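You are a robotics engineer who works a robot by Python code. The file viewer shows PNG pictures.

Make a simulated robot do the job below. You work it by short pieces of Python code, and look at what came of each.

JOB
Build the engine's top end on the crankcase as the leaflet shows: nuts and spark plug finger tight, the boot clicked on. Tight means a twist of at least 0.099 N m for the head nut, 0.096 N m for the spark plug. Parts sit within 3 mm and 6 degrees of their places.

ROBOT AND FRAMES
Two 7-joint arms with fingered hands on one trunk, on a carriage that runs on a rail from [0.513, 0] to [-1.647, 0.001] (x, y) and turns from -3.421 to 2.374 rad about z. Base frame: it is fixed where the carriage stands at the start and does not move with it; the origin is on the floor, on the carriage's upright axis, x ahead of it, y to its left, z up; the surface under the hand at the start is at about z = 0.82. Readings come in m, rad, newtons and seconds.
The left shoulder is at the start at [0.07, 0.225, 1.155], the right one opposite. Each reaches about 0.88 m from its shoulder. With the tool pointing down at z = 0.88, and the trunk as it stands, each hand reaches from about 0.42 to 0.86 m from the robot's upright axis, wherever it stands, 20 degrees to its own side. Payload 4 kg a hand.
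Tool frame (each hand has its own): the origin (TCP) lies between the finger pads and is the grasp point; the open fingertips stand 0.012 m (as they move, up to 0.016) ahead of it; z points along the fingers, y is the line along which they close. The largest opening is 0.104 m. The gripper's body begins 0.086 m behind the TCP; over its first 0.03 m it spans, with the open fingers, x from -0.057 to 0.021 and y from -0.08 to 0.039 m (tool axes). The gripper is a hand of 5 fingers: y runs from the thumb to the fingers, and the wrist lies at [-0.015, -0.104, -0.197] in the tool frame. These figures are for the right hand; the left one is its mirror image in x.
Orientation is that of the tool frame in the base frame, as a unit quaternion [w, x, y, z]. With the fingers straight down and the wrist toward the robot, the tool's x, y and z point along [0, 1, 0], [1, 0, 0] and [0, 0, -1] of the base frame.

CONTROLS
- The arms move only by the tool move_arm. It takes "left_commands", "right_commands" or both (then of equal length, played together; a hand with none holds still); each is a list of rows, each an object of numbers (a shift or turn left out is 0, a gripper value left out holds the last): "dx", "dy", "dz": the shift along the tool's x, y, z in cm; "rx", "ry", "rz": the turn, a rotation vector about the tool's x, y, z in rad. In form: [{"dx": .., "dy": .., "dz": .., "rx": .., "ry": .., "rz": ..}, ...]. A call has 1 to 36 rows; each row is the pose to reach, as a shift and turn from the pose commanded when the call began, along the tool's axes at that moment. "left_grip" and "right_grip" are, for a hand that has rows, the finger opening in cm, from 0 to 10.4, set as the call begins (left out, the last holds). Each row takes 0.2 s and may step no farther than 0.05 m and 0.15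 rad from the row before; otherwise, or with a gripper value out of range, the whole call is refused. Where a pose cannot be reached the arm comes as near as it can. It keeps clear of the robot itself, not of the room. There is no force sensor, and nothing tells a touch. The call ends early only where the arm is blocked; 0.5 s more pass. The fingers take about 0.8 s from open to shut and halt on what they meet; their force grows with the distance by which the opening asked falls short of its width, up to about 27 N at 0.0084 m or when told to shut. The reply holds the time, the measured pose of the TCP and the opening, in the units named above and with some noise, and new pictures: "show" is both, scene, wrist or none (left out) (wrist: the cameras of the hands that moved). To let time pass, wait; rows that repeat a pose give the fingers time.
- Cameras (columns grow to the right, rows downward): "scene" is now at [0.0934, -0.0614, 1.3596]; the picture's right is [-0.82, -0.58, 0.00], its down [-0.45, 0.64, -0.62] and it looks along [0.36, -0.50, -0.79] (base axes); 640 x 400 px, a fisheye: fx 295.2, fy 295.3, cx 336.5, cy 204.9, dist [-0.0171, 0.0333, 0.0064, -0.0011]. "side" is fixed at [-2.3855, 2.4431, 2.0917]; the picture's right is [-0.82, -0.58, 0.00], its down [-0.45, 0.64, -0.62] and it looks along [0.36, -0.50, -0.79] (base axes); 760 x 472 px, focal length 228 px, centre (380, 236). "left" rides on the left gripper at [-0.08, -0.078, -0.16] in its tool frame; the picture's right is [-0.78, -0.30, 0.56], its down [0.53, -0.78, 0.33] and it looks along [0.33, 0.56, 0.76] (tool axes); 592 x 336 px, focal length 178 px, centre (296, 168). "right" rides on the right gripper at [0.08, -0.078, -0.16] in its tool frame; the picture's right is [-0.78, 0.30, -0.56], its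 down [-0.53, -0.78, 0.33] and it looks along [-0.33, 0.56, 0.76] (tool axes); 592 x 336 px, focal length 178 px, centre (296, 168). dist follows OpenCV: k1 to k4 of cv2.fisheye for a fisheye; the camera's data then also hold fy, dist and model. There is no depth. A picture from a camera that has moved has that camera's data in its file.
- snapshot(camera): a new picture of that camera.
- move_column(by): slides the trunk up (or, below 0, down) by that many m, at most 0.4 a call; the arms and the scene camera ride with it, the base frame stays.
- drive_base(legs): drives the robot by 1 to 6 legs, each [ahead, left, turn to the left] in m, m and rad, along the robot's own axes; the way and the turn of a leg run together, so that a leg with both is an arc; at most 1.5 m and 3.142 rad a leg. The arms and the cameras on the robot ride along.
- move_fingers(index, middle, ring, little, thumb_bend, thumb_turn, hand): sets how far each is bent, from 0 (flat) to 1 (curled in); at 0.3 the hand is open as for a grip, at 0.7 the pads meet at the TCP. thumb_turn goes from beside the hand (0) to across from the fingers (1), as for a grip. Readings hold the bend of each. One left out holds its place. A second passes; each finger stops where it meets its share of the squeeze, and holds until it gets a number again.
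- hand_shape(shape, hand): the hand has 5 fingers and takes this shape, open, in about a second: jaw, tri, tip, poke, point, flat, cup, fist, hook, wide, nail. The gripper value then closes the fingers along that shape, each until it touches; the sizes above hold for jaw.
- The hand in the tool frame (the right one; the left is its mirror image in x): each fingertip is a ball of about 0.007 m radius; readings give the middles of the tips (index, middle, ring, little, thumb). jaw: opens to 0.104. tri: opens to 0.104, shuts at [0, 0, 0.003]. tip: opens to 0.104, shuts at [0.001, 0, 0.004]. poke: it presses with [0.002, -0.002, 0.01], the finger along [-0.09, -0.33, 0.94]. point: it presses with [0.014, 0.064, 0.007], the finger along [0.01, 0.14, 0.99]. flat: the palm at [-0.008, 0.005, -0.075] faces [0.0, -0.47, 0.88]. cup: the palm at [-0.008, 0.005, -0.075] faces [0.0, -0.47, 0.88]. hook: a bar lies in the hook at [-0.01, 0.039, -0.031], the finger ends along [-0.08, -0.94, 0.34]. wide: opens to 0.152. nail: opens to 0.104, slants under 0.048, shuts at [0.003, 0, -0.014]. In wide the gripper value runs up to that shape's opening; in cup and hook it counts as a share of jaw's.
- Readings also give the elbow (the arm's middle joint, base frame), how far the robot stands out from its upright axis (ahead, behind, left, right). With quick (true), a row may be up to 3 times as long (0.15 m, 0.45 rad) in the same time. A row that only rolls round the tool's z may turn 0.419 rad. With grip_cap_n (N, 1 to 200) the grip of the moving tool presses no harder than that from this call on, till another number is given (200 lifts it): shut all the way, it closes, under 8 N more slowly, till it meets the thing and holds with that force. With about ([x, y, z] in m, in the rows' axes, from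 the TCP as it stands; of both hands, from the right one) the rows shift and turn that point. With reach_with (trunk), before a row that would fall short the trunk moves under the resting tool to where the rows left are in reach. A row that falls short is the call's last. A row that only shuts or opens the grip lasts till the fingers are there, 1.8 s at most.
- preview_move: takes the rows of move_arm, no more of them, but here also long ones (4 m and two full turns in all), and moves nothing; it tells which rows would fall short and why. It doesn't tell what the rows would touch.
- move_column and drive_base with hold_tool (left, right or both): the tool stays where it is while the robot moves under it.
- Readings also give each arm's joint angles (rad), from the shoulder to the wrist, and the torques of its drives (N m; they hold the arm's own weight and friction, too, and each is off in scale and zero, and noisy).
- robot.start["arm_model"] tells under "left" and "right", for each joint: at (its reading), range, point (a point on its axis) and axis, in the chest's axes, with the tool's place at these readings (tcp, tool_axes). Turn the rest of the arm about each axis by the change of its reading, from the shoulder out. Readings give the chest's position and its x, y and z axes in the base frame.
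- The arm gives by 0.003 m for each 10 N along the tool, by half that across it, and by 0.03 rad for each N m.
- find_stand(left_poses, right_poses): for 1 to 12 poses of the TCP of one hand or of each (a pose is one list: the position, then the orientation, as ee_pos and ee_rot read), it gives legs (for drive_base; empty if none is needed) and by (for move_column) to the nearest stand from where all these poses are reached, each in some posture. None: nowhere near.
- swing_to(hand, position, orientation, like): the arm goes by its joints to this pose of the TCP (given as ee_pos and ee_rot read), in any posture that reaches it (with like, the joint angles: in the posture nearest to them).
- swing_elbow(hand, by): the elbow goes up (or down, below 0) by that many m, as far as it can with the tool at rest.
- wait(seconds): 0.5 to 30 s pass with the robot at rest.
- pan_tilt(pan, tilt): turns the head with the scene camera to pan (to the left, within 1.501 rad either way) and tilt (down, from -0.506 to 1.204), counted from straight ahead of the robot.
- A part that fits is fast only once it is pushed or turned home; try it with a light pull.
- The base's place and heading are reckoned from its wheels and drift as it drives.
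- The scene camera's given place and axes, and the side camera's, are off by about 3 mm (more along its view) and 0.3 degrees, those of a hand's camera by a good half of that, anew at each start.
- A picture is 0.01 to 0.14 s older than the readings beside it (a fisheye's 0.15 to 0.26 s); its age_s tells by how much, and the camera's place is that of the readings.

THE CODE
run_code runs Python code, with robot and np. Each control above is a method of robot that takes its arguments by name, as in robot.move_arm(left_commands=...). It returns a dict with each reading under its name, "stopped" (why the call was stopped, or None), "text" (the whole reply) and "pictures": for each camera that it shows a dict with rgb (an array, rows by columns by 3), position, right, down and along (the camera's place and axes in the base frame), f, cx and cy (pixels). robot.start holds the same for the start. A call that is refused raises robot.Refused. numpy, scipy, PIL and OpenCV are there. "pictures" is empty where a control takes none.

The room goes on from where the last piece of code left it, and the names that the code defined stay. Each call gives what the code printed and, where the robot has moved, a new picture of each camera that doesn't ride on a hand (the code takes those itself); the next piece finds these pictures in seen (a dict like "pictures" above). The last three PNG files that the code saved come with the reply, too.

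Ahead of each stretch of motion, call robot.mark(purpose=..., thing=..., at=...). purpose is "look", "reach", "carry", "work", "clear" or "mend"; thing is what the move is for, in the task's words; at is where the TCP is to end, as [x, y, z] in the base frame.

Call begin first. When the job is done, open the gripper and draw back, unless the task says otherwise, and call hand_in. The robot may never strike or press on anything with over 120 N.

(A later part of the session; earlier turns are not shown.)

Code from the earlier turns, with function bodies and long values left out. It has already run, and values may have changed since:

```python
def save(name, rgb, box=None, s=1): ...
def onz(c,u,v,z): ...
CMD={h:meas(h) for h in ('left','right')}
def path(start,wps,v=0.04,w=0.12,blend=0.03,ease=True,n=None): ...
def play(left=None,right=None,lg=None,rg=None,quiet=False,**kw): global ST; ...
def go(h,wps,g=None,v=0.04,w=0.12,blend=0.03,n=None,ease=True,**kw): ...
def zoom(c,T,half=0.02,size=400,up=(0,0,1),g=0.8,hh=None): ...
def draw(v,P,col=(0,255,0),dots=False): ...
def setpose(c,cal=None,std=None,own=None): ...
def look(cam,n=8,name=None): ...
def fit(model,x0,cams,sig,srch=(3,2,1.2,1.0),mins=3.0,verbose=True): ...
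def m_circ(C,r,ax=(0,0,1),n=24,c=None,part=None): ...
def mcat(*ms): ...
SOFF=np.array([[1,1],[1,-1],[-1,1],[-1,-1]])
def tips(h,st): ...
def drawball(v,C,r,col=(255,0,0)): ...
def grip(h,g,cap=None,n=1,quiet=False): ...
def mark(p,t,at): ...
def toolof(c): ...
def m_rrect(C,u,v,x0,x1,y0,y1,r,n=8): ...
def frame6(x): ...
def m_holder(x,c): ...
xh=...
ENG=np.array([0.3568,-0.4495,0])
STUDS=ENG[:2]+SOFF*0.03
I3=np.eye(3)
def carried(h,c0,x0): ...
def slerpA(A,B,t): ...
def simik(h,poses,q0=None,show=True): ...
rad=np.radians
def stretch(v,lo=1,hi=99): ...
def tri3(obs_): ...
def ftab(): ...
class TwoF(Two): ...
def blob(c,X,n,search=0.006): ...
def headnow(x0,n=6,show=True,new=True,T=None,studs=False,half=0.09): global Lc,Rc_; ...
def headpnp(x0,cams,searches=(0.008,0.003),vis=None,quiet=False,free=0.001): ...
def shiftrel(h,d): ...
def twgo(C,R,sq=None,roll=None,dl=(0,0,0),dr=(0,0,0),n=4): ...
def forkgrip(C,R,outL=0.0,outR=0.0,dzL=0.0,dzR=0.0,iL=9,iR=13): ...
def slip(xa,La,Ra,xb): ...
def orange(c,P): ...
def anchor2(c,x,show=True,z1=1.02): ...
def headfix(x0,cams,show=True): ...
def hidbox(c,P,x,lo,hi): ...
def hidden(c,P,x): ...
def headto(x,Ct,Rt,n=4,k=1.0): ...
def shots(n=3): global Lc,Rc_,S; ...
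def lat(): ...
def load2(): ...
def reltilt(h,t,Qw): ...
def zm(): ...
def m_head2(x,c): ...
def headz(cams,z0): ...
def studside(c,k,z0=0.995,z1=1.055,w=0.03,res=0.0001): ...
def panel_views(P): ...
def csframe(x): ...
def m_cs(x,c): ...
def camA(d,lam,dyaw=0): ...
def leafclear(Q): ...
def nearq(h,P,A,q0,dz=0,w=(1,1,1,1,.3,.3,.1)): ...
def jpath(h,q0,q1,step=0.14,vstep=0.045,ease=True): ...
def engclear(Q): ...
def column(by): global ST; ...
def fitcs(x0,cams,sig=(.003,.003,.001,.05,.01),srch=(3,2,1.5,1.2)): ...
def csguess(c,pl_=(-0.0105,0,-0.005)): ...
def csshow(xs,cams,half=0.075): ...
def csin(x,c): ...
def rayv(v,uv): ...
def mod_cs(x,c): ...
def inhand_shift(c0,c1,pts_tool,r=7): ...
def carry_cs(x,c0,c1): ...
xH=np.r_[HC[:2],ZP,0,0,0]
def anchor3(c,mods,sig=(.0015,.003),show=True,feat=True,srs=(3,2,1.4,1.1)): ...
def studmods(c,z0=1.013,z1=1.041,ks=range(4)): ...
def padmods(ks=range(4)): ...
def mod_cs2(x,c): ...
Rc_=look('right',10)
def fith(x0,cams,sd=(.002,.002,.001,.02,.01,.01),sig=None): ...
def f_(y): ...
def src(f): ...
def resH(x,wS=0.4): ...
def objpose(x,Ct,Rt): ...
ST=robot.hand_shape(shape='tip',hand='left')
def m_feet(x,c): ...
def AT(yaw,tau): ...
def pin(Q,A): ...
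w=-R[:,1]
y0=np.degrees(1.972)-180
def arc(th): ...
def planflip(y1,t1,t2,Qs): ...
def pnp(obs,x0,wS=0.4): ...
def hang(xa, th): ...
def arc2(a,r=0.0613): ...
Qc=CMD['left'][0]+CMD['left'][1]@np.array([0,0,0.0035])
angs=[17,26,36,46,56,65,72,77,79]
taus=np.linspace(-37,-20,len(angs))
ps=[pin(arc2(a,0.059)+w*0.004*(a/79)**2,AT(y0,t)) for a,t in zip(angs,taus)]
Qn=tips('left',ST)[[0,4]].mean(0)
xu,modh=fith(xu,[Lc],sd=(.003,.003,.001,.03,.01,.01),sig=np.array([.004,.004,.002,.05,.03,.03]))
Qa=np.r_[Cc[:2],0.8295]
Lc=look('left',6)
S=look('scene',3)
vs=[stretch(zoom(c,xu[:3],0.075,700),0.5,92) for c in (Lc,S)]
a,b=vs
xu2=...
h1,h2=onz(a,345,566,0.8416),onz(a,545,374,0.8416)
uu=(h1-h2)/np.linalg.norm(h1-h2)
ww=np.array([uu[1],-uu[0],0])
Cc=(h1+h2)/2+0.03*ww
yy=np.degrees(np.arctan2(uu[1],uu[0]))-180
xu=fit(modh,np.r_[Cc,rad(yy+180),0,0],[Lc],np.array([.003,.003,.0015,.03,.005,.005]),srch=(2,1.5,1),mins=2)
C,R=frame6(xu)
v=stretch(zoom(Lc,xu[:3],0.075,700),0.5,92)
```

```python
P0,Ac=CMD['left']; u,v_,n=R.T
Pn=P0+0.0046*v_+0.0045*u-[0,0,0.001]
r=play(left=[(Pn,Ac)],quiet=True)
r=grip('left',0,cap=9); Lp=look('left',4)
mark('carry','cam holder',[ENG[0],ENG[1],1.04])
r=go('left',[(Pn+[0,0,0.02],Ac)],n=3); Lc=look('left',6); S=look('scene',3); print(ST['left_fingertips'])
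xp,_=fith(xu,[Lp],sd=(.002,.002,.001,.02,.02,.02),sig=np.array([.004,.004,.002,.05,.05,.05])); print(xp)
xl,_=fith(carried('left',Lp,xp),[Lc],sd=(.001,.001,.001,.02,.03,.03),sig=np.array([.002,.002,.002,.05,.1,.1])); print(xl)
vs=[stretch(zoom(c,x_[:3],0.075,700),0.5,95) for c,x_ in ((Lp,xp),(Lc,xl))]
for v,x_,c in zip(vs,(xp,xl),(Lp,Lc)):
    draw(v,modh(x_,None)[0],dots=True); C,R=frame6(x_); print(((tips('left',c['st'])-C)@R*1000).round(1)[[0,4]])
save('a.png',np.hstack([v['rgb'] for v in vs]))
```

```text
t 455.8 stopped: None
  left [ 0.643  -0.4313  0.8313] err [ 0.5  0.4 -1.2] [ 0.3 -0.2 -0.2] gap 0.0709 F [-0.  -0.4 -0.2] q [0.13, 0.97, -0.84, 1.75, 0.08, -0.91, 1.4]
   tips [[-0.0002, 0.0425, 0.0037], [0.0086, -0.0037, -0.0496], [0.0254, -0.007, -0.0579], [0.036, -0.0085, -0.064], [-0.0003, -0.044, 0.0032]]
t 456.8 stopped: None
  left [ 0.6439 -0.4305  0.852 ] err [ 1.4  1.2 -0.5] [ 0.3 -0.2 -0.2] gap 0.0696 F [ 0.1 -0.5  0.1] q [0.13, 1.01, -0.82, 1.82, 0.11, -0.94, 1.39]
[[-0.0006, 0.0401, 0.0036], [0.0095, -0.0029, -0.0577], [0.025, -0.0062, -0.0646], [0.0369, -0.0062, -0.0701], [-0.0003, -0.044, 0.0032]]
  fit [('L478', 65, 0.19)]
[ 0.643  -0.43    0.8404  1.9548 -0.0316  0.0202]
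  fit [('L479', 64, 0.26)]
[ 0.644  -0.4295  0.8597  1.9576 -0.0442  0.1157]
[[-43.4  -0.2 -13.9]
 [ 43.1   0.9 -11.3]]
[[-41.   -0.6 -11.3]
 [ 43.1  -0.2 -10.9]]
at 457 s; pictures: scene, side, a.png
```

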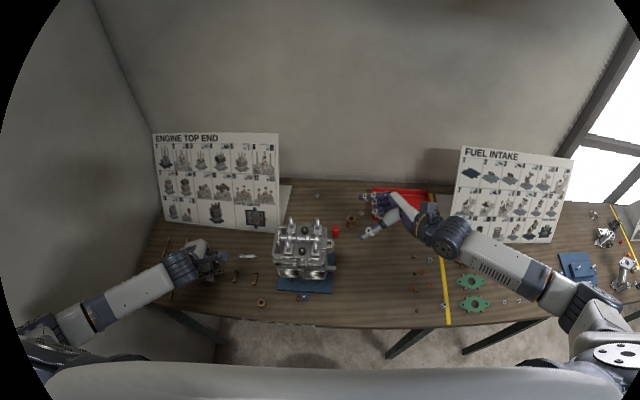

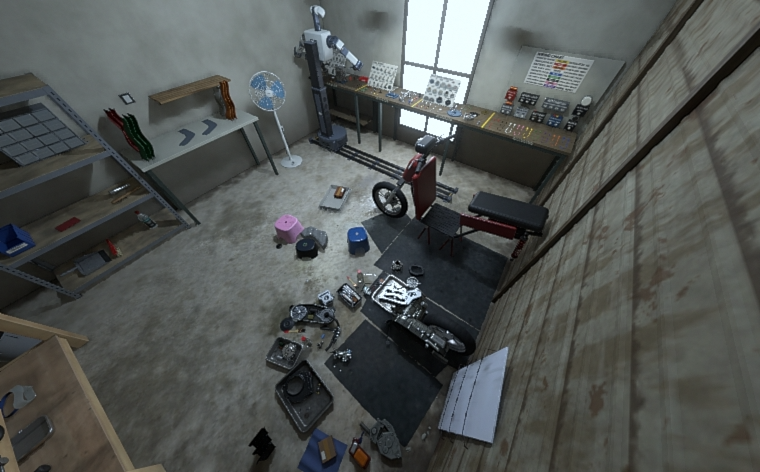

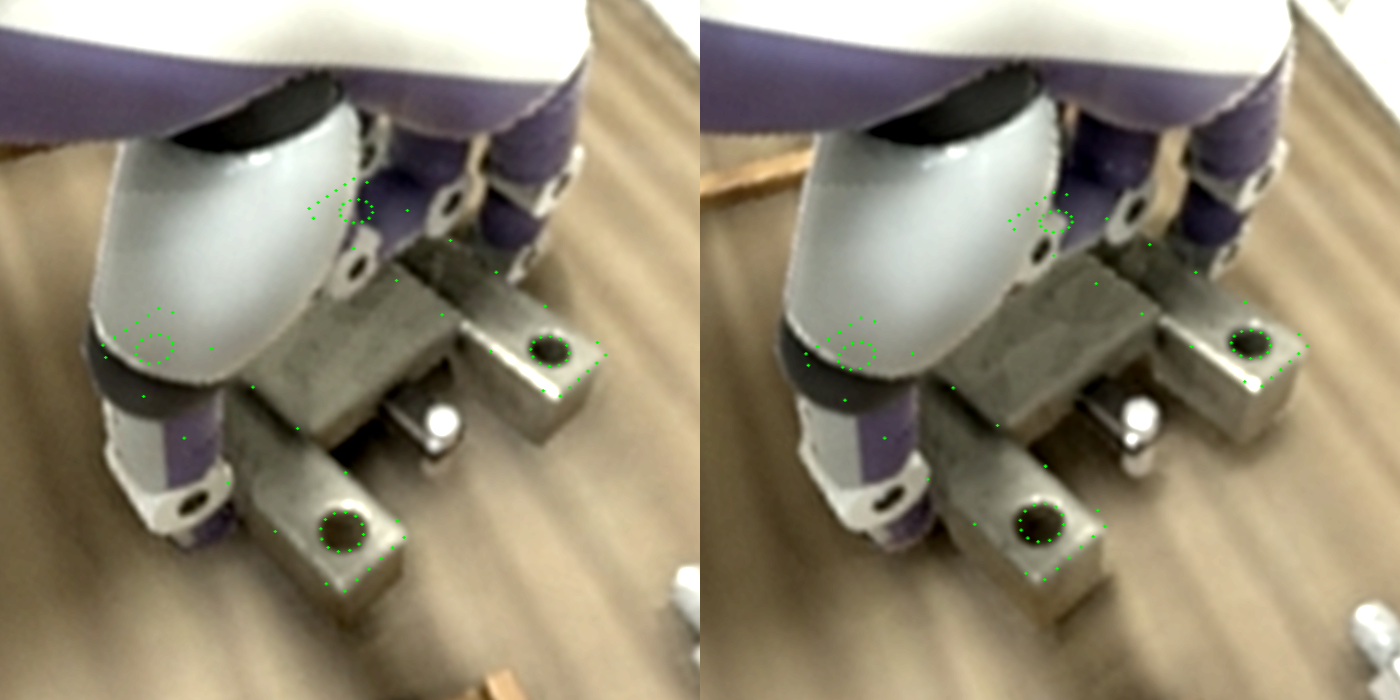

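```python
Lq=Lc; P0,Ac=CMD['left']
pp=path(CMD['left'],[(P0+[0.003,-0.003,0.012],AT(-178,0))],0.03,0.16); print(len(pp)); o=simik('left',pp,show=False); print(o[-1])
r=play(left=pp); Lc=look('left',6); print(ST['left_fingertips'])
xl2,_=fith(carried('left',Lq,xl),[Lc],sd=(.001,.001,.001,.02,.05,.05),sig=np.array([.002,.002,.002,.05,.1,.1])); print(xl2,carried('left',Lq,xl))
print(inhand_shift(Lq,Lc,[(-0.03,-0.03,-0.008),(-0.03,0.03,-0.008)]))
vs=[stretch(zoom(c,x_[:3],0.075,700,up=-toolof(c)[1][:,2]),0.5,95) for c,x_ in ((Lq,xl),(Lc,xl2))]
for v,x_,c in zip(vs,(xl,xl2),(Lq,Lc)):
    draw(v,modh(x_,None)[0],dots=True); C,R=frame6(x_); print(((tips('left',c['st'])-C)@R*1000).round(1)[[0,4]])
save('a.png',np.hstack([v['rgb'] for v in vs]))
```

```text
14
[ 0.8269  1.0465 -1.4611  1.2563  2.1674 -0.943  -1.8055  0.7871 -0.1901  1.2515]
t 460.2 stopped: None
  left [ 0.6448 -0.4347  0.8638] err [-0.7  0.  -0.7] [-0.2 -0.2 -0.5] gap 0.0696 F [0.2 0.2 1.8] q [0.8, 1.04, -1.42, 1.26, 2.14, -0.96, -1.8]
[[-0.0006, 0.0401, 0.0036], [0.0081, -0.0018, -0.0594], [0.0246, -0.004, -0.0654], [0.0368, -0.005, -0.0707], [-0.0003, -0.044, 0.0032]]
  fit [('L481', 66, 0.17)]
[ 0.6439 -0.4356  0.8718 -0.0024  0.1347  0.0337] [ 0.6447 -0.4355  0.8704  0.0189  0.1267 -0.0004]
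[(np.float64(-0.1), np.float64(-0.9), 0.78), (np.float64(0.1), np.float64(-1.4), 0.86)]
[[-41.   -0.6 -11.3]
 [ 43.1  -0.2 -10.9]]
[[-38.8  -1.4 -13. ]
 [ 45.2   1.   -9.8]]
at 460 s; pictures: scene, side, a.png
```

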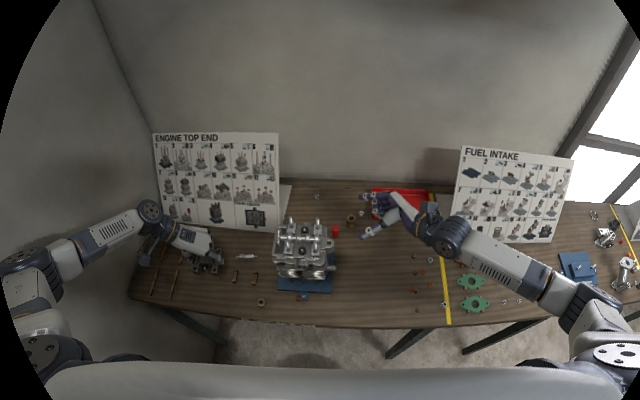

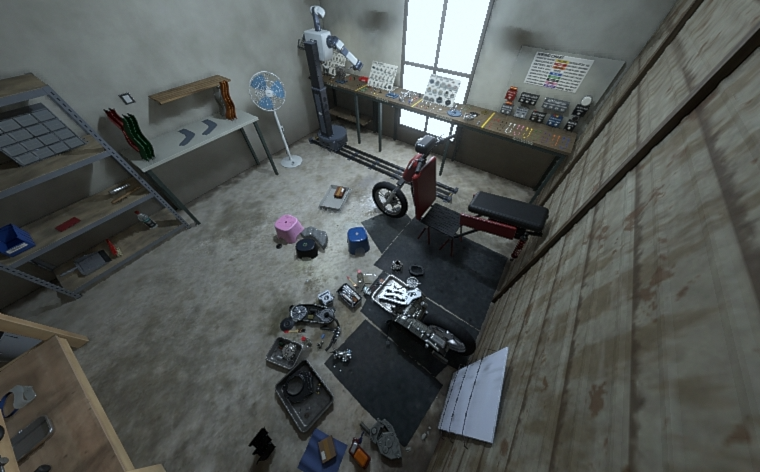

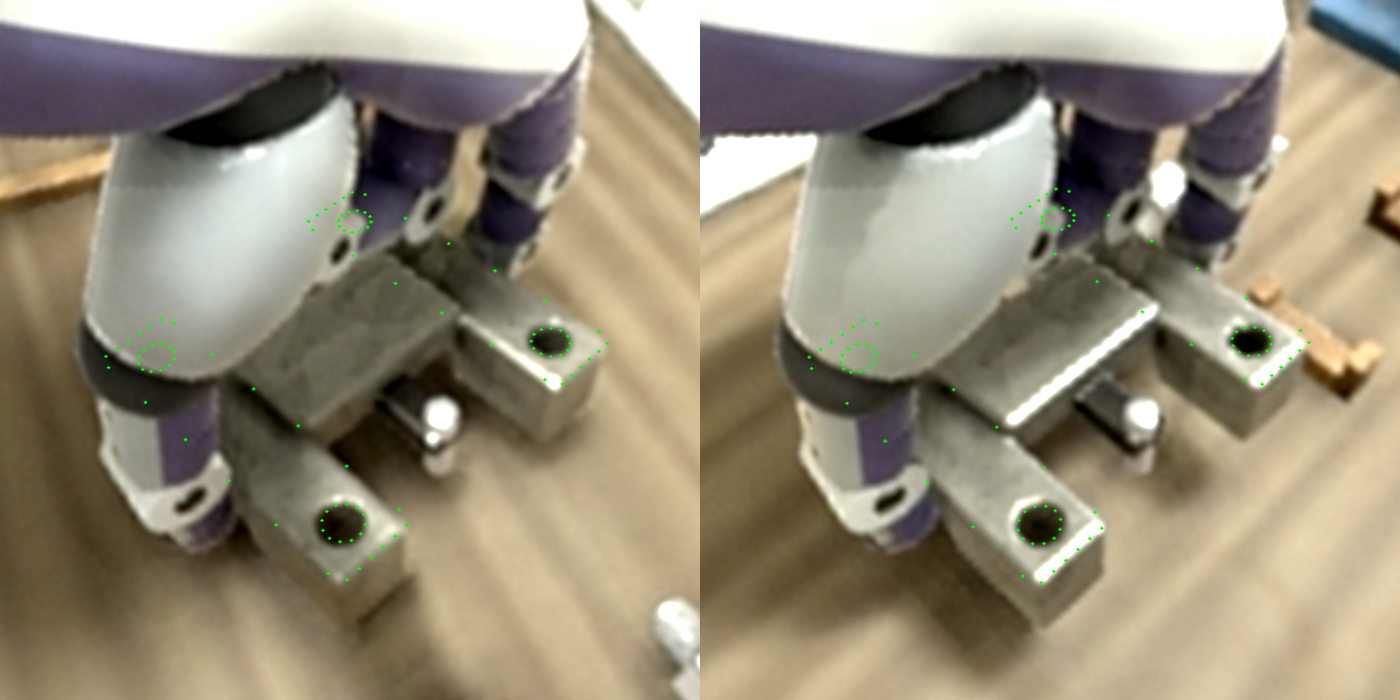

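```python
Lq=Lc; xl2m=xl2.copy(); xl2m[5]=0.02
C0,R0=frame6(xl2m)
wp=[objpose(xl2m,C0+[-0.02,-0.004,0.09],slerpA(R0,I3,0.4)),objpose(xl2m,[0.53,-0.448,1.088],slerpA(R0,I3,0.85)),objpose(xl2m,[ENG[0]-0.003,ENG[1]-0.003,1.080],I3)]
pp=path(CMD['left'],wp,0.032,0.12,0.04); print(len(pp))
r=play(left=pp); cs=shots(4)
xk=carried('left',Lq,xl2); print(xk, ST['left_fingertips'])
T=np.r_[ENG[:2],1.06]
vs=[zoom(c,T,0.075,640) for c in cs]
for v in vs: draw(v,modh(xk,None)[0],dots=True)
save('a.png',np.hstack([v['rgb'] for v in vs]))
```

```text
15
t 463.8 stopped: None
  left [ 0.3577 -0.4502  1.0728] err [2.1 2.5 0.1] [ 0.3  0.2 -0.6] gap 0.0694 F [-0.2  0.1  1.9] q [1.21, 0.82, -1.46, 2.0, 1.46, -0.91, -0.52]
[ 0.3575 -0.4499  1.0796 -0.0023  0.007   0.02  ] [[-0.0007, 0.0419, 0.0043], [0.0081, -0.0018, -0.0594], [0.0246, -0.004, -0.0654], [0.0368, -0.005, -0.0707], [-0.0003, -0.044, 0.0032]]
at 464 s; pictures: scene, side, a.png
```

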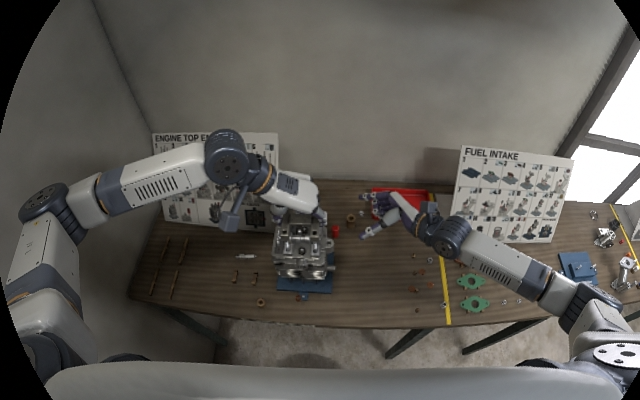

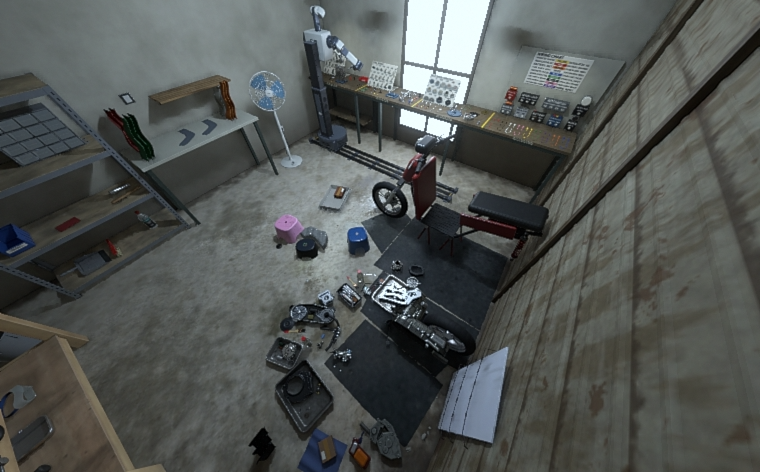

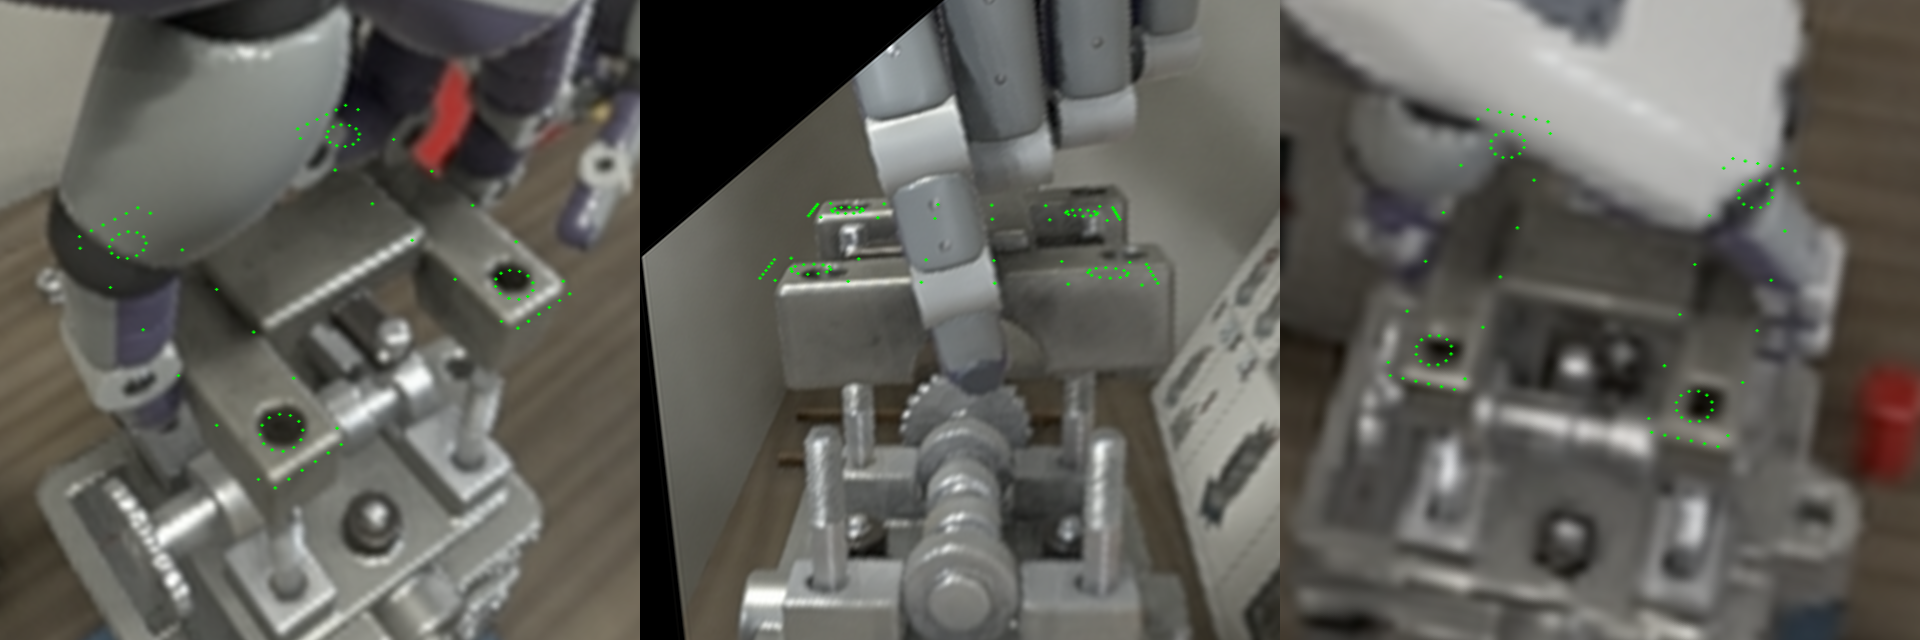

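```python
print(SOFF); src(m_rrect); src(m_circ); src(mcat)
anchor3(Rc_,studmods(Rc_,ks=[2,3])+studmods(Rc_,1.012,1.02,ks=[0,1])+padmods())
anchor3(Lc,studmods(Lc,1.011,1.03,ks=[0,2])+padmods([0,2]),feat=True)
def m_hold2(x,c):
    C,R=frame6(x[:6]); u,v,n=R.T; ms=[m_holder(np.r_[x[:6],xh[6:]],c)]
    if c is not None and c['cam']=='right':
        ms.append(m_rrect(C-0.039*u,v,n,-0.039,0.039,-0.0203,0,0.001,10))
        P,T_=m_circ(C-0.039*u-0.0203*n,0.012,u,24); k=(P-(C-0.0203*n))@n>0.002; 
        t=np.linspace(0.2,np.pi-0.2,12); ms.append((C-0.039*u-0.0203*n+0.012*(np.cos(t)[:,None]*v+np.sin(t)[:,None]*n),-np.sin(t)[:,None]*v+np.cos(t)[:,None]*n))
    return mcat(*ms)
a,b=zoom(Lc,T,0.075,640),zoom(Rc_,T,0.075,640); a0,b0=vs[0],vs[1]
cv=lambda v0,v1,c,uv: uv
x0=xk.copy(); x0[1]-=0.0025; x0[2]+=0.0015; x0[4]-=0.06
xk2=fit(m_hold2,x0,[Lc,Rc_],np.array([.003,.003,.003,.03,.06,.03]),srch=(4,3,2,1.5,1),mins=2); print(xk2, xk2[:2]-ENG[:2])
vs=[zoom(c,T,0.06,900) for c in (Lc,Rc_)]
for v,c in zip(vs,(Lc,Rc_)): draw(v,m_hold2(xk2,c)[0],dots=True); draw(v,c['SP'],(255,0,0),dots=True)
save('a.png',np.hstack([v['rgb'] for v in vs]))
```

```text
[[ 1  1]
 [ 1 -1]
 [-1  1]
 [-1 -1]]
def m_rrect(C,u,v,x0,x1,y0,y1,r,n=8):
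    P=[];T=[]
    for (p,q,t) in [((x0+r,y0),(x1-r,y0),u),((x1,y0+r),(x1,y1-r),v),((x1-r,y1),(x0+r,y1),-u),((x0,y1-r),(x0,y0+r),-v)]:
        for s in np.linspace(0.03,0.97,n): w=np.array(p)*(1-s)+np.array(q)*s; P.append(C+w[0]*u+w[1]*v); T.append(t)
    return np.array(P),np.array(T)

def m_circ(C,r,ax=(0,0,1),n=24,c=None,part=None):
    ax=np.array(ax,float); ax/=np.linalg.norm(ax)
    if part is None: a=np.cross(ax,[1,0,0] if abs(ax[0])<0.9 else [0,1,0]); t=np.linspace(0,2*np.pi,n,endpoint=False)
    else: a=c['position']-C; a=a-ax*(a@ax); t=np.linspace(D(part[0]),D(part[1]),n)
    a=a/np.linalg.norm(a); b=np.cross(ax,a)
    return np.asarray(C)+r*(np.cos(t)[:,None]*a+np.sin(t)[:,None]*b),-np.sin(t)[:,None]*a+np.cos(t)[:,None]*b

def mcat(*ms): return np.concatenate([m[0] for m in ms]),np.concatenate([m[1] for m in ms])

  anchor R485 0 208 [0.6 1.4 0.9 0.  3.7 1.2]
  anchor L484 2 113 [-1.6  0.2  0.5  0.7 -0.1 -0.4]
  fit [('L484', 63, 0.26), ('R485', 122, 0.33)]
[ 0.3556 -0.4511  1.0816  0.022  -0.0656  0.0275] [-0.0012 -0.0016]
at 464 s; pictures: a.png
```

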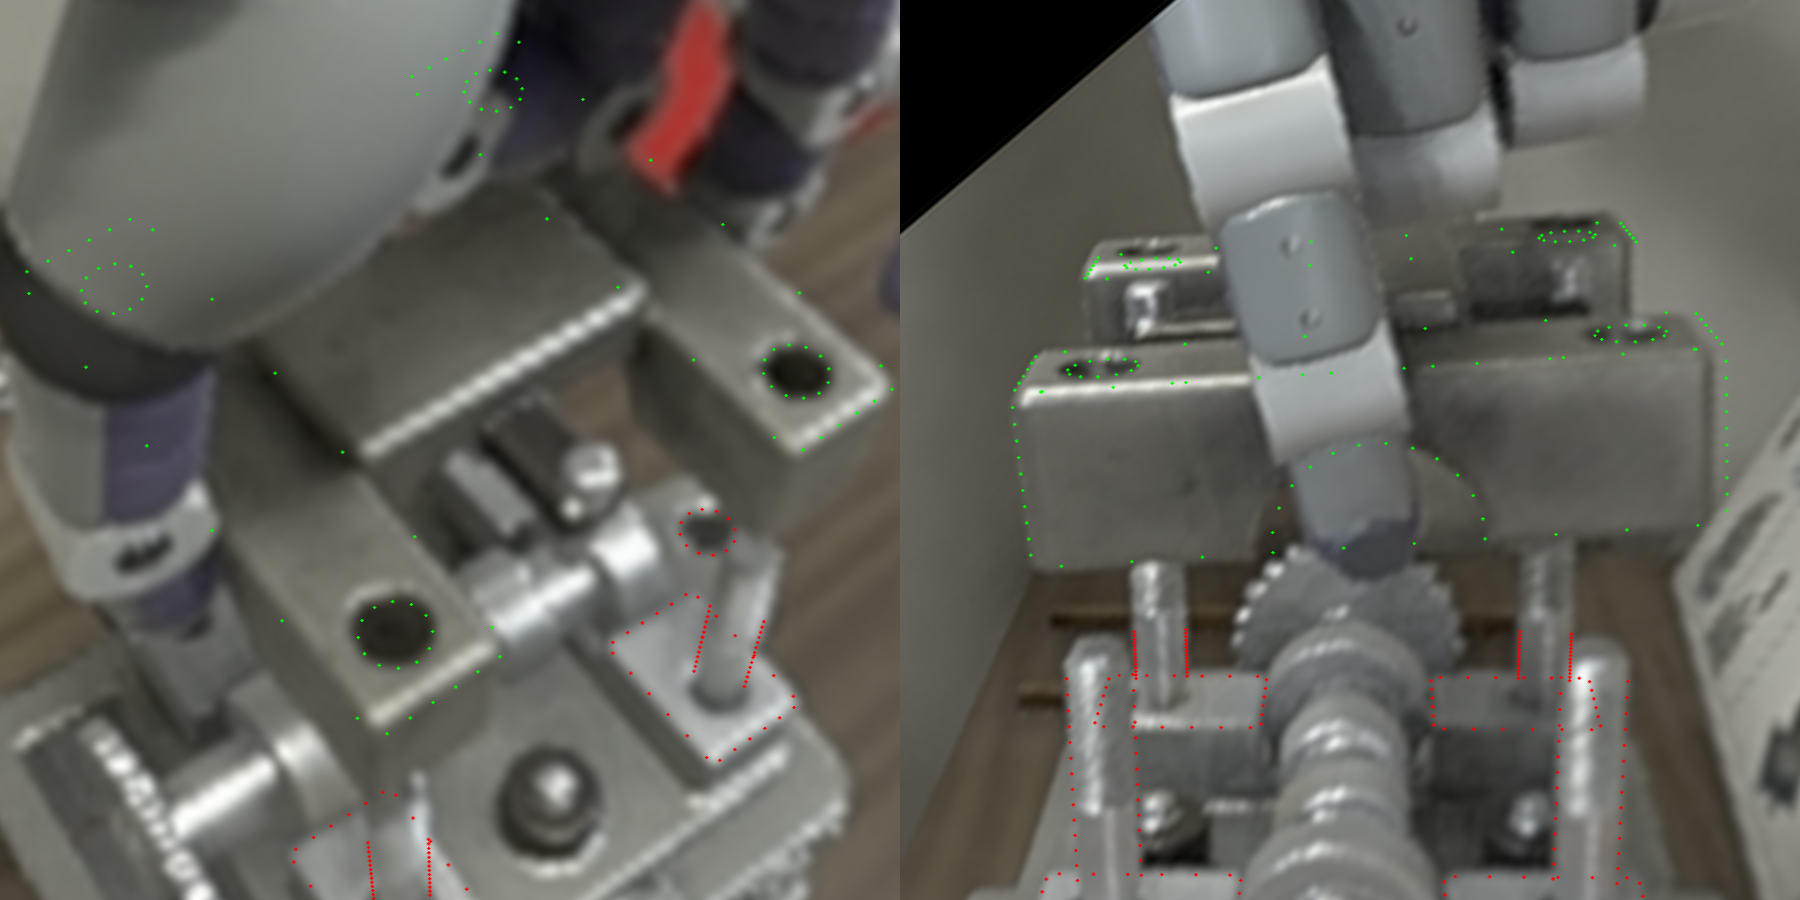

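```python
a,b=vs
ob=[(a,(.03,.03,0),(393,632),1),(a,(-.03,.03,0),(797,370),1),(b,(-.03,.03,0),(200,366),1),(b,(-.03,-.03,0),(730,332),1),(b,(.03,.03,0),(250,250),1),(b,(.03,-.03,0),(667,224),1)]
xk3=pnp(ob,xk2); print(xk3,xk3[:2]-ENG[:2])
def m_hold3(x,c):
    C,R=frame6(x[:6]); u,v,n=R.T; hl,hw,hh=x[6:9]; ms=[m_holder(np.r_[x[:6],xh[6],hw,hl],c)]
    if c['cam']=='right':
        ms.append(m_rrect(C-(0.03+hw)*u,v,n,-hl,hl,-hh,0,0.001,10))
        t=np.linspace(0.2,np.pi-0.2,12); ms.append((C-(0.03+hw)*u-hh*n+0.012*(np.cos(t)[:,None]*v+np.sin(t)[:,None]*n),-np.sin(t)[:,None]*v+np.cos(t)[:,None]*n))
    return mcat(*ms)
xk4=fit(m_hold3,np.r_[xk3,0.038,0.008,0.020],[Lc,Rc_],np.array([.001,.001,.001,.01,.01,.01,.001,.001,.001]),srch=(2,1.5,1),mins=2); print(xk4,xk4[:2]-ENG[:2])
vs2=[zoom(c,T,0.06,900) for c in (Lc,Rc_)]
for v,c in zip(vs2,(Lc,Rc_)): draw(v,m_hold3(xk4,c)[0],dots=True)
save('a.png',np.hstack([v['rgb'] for v in vs2]))
```

```text
res [ 0.7 -3.1 -1.6  1.6  1.  -0.9 -1.6 -0.5  0.1  1.4 -1.9  0.7]
[ 0.3558 -0.4509  1.0825  0.0224 -0.0634  0.0027] [-0.001  -0.0014]
  fit [('L484', 70, 0.23), ('R485', 130, 0.34)]
[ 0.3557 -0.4506  1.0824  0.0245 -0.0598  0.0001  0.0382  0.0084  0.0201] [-0.0011 -0.0011]
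at 464 s; pictures: a.png
```

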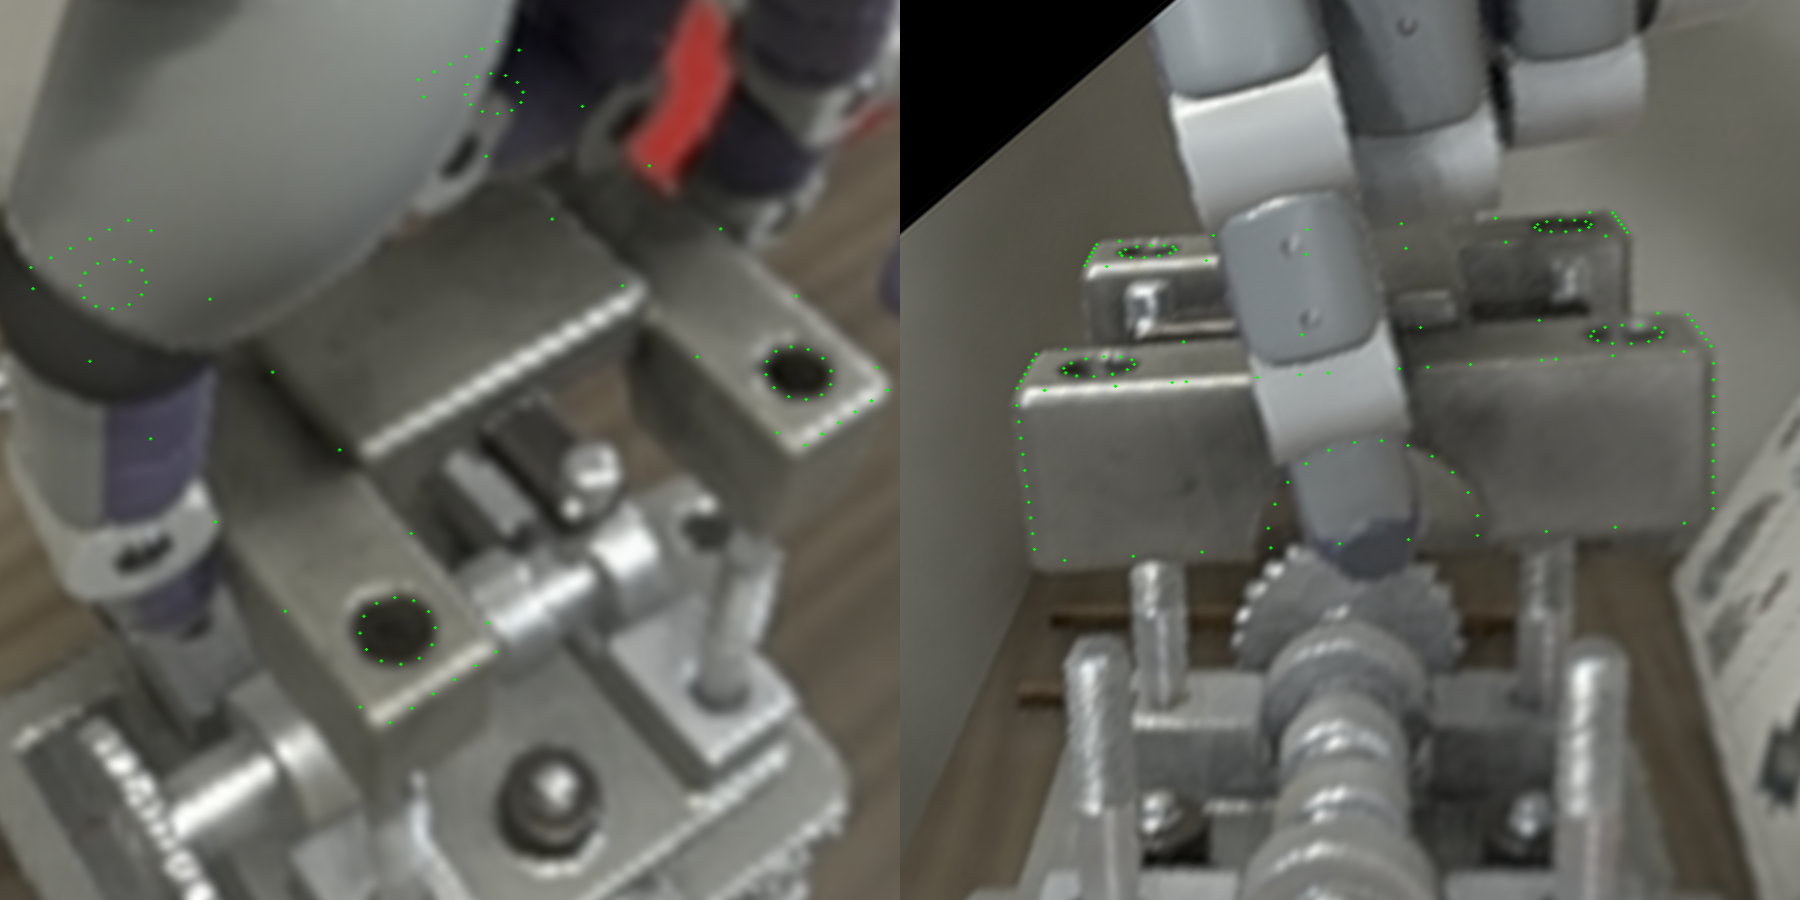

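```python
print(xH,STUDS.mean(0))
HS=xk4[6:].copy(); HS[2]=0.0207
m_h=lambda x,c:m_hold3(np.r_[x[:6],HS],c)
xk=(xk3+xk4[:6])/2
def holdfit(xpred,show=True,half=0.06):
    global vs
    anchor3(Rc_,studmods(Rc_,1.012,1.03,ks=[2,3])+padmods([2,3]),show=False) if False else None
    Rc_['own']=ownR2.copy(); setpose(Rc_)
    x=fit(m_h,xpred,[Lc,Rc_],np.array([.002,.002,.002,.02,.04,.02]),srch=(3,2,1.5,1),mins=2); print(x,(x[:2]-ENG[:2])*1000)
    if show:
        vs=[zoom(c,np.r_[ENG[:2],x[2]-0.02],half,900) for c in (Lc,Rc_)]
        for v,c in zip(vs,(Lc,Rc_)): draw(v,m_h(x,c)[0],dots=True); draw(v,mcat(*studmods(c,1.012,1.04))[0],(255,0,0),dots=True)
        save('a.png',np.hstack([v['rgb'] for v in vs]))
    return x
Rprev=Rc_; Lprev=Lc
tg=objpose(xk,[ENG[0]+0.0002,ENG[1]+0.0003,1.0700],I3)
r=go('left',[tg],n=3); cs=shots(5)
anchor3(Rc_,studmods(Rc_,ks=[2,3])+studmods(Rc_,1.011,1.014,ks=[0,1])+padmods()); ownR2=Rc_['own'].copy()
anchor3(Lc,studmods(Lc,1.011,1.02,ks=[0,2])+padmods([0,2]))
xk=holdfit(np.r_[ENG[:2],1.07,0,0,0])
```

```text
[ 0.357  -0.4488  1.0078  0.      0.      0.    ] [ 0.3568 -0.4495]
t 464.7 stopped: None
  left [ 0.3585 -0.4479  1.0589] err [ 1.7  2.6 -1.2] [ 0.2  0.1 -0.2] gap 0.0694 F [0.2 0.3 1.9] q [1.19, 0.8, -1.46, 1.94, 1.53, -0.93, -0.58]
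  anchor R489 1 199 [ 1.7  1.4  0.3 -0.2  3.6  1.4]
  anchor L488 2 111 [-1.2 -0.1  0.2  0.3 -0.8 -0.1]
  fit [('L488', 60, 0.24), ('R489', 130, 0.29)]
[ 0.3564 -0.4493  1.0696 -0.0019  0.0074  0.0046] [-0.4044  0.2256]
at 465 s; pictures: scene, side, a.png
```

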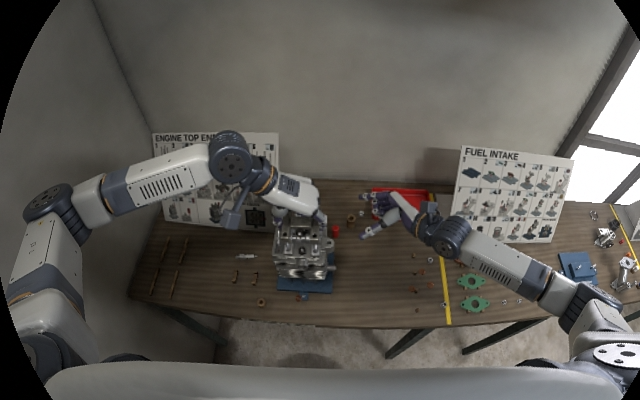

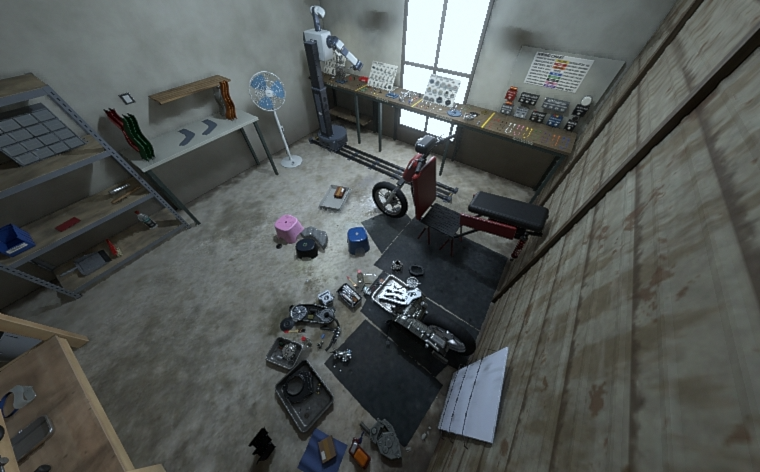

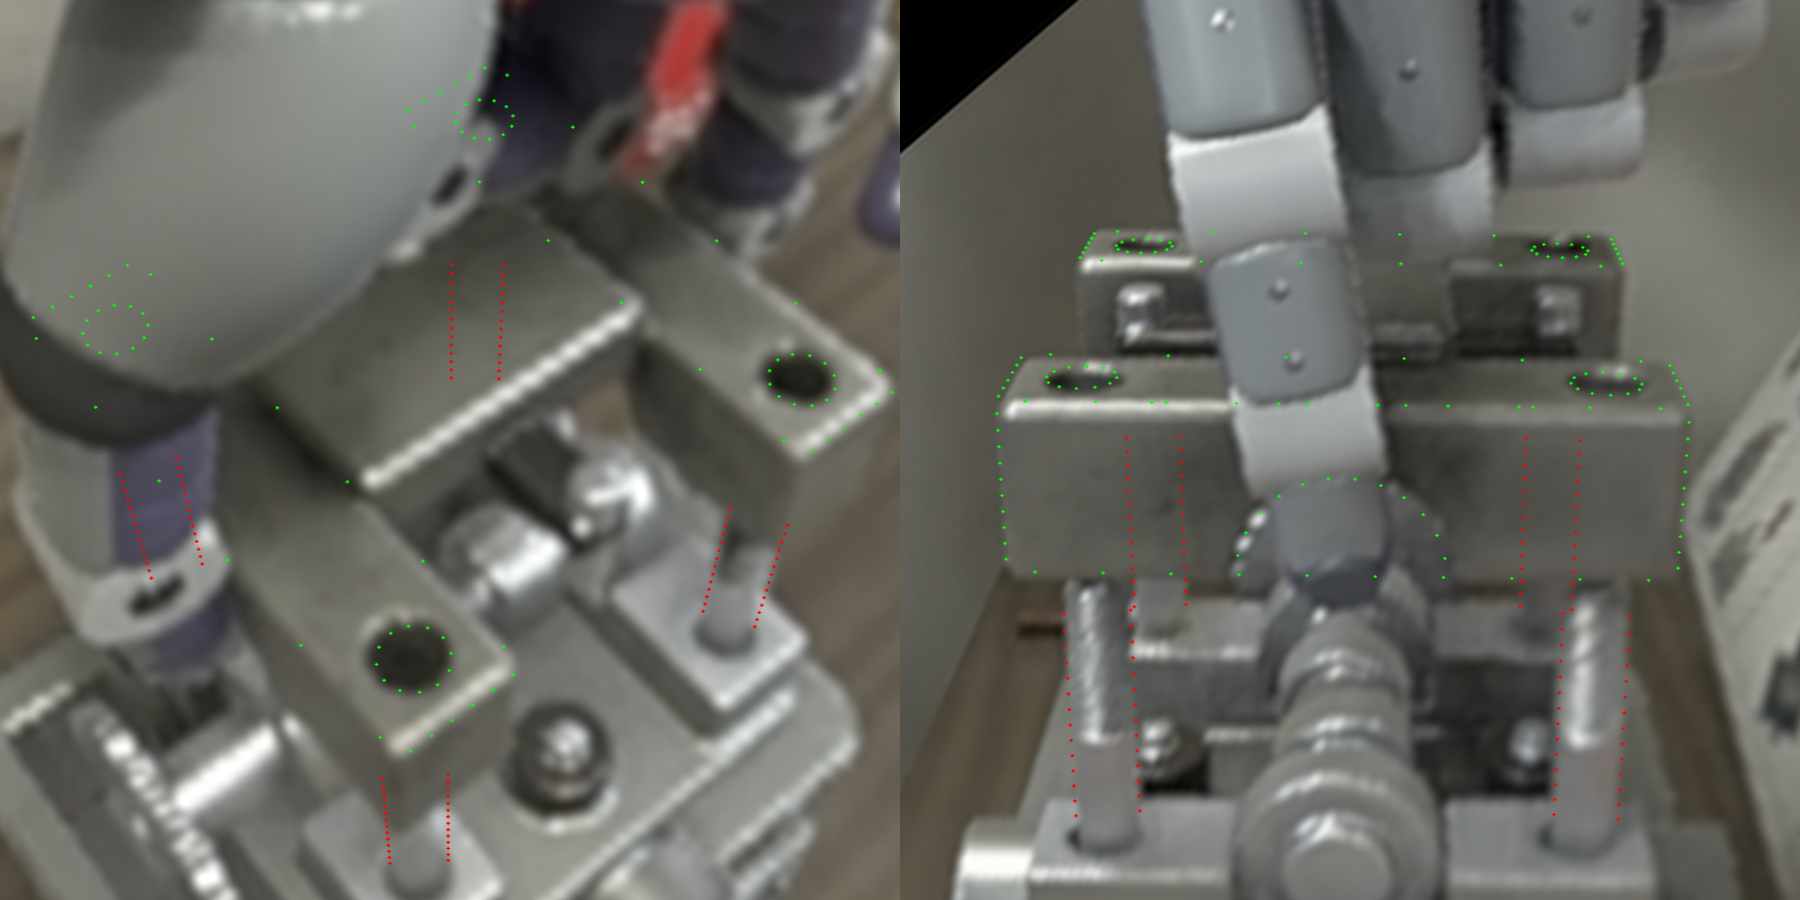

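```python
tg=objpose(xk,[ENG[0],ENG[1],1.059],I3)
r=go('left',[tg],n=4); cs=shots(4); print(ST['left_fingertips'])
anchor3(Lc,padmods([0,2]))
xk=holdfit(np.r_[ENG[:2],1.059,0,0,0])
```

```text
t 465.8 stopped: None
  left [ 0.3576 -0.4494  1.0499] err [0.4 1.4 0.4] [ 0.  -0.  -0.4] gap 0.0694 F [-0.2 -0.9  0.8] q [1.18, 0.79, -1.47, 1.93, 1.5, -0.92, -0.58]
[[-0.0007, 0.0419, 0.0043], [0.0081, -0.0018, -0.0594], [0.0246, -0.004, -0.0654], [0.0368, -0.005, -0.0707], [-0.0003, -0.044, 0.0032]]
  anchor L492 2 48 [-0.7 -0.1  0.4  0.3 -0.9 -0. ]
  fit [('L492', 70, 0.26), ('R493', 128, 0.31)]
[ 0.3563 -0.4503  1.0596  0.0019  0.0089 -0.0122] [-0.4917 -0.8394]
at 466 s; pictures: scene, side, a.png
```

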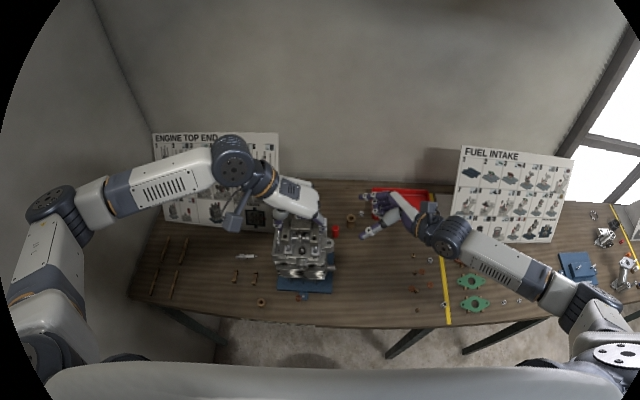

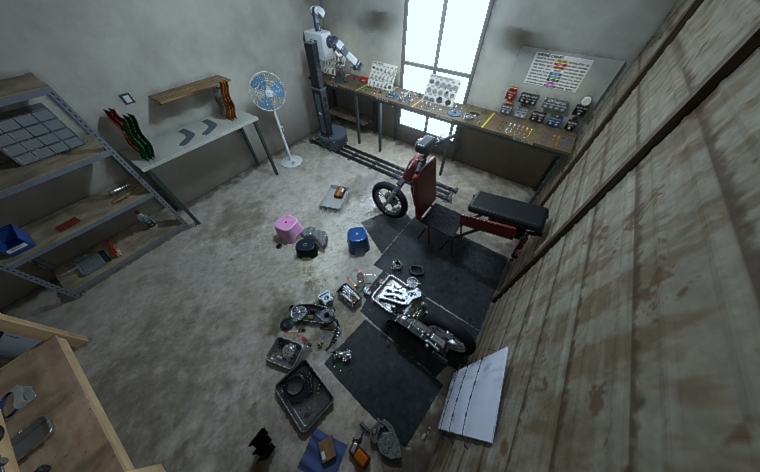

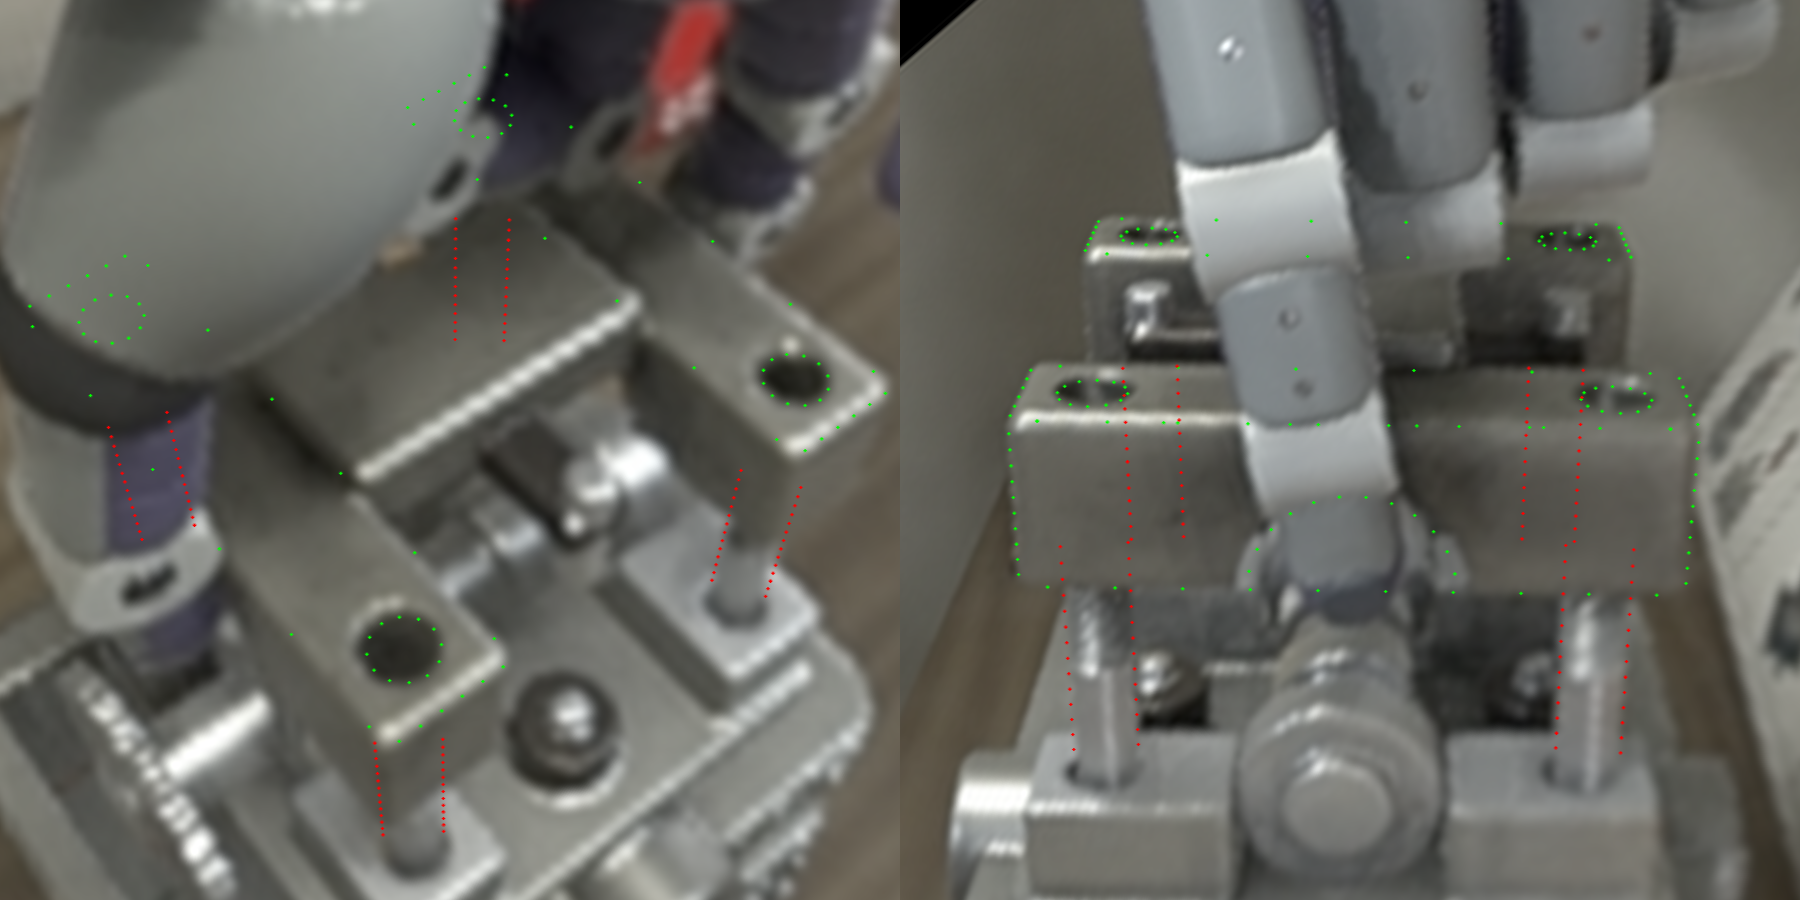

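```python
tg=objpose(xk,[ENG[0],ENG[1]-0.0001,1.0468],I3)
r=go('left',[tg],n=4)
mark('clear','cam holder',tg[0]+[0,0,0.05])
r=grip('left',8.4,n=2); cs=shots(4)
anchor3(Lc,padmods([0,2])) if False else None
xk=holdfit(np.r_[ENG[:2],1.0288,0,0,0])
```

```text
t 466.9 stopped: None
  left [ 0.3589 -0.4479  1.0366] err [ 1.3  2.3 -0.1] [ 0.  -0.1 -0.1] gap 0.0694 F [ 0.1 -0.1  1.5] q [1.15, 0.8, -1.48, 1.93, 1.48, -0.88, -0.6]
t 468.4 stopped: None
  left [ 0.3594 -0.4497  1.0377] err [1.8 0.5 1. ] [ 0.  -0.1 -0.1] gap 0.0826 F [0.  0.2 0. ] q [1.15, 0.8, -1.48, 1.93, 1.48, -0.88, -0.6]
   tips [[0.0002, 0.0502, 0.0037], [0.0089, -0.0048, -0.0473], [0.0256, -0.006, -0.0576], [0.0372, -0.0073, -0.0632], [-0.0001, -0.0506, 0.0037]]
  fit [('L496', 76, 0.39), ('R497', 135, 0.43)]
[ 0.3573 -0.4484  1.0294  0.0024 -0.0244  0.0138] [0.4835 1.0833]
at 468 s; pictures: scene, side, a.png
```

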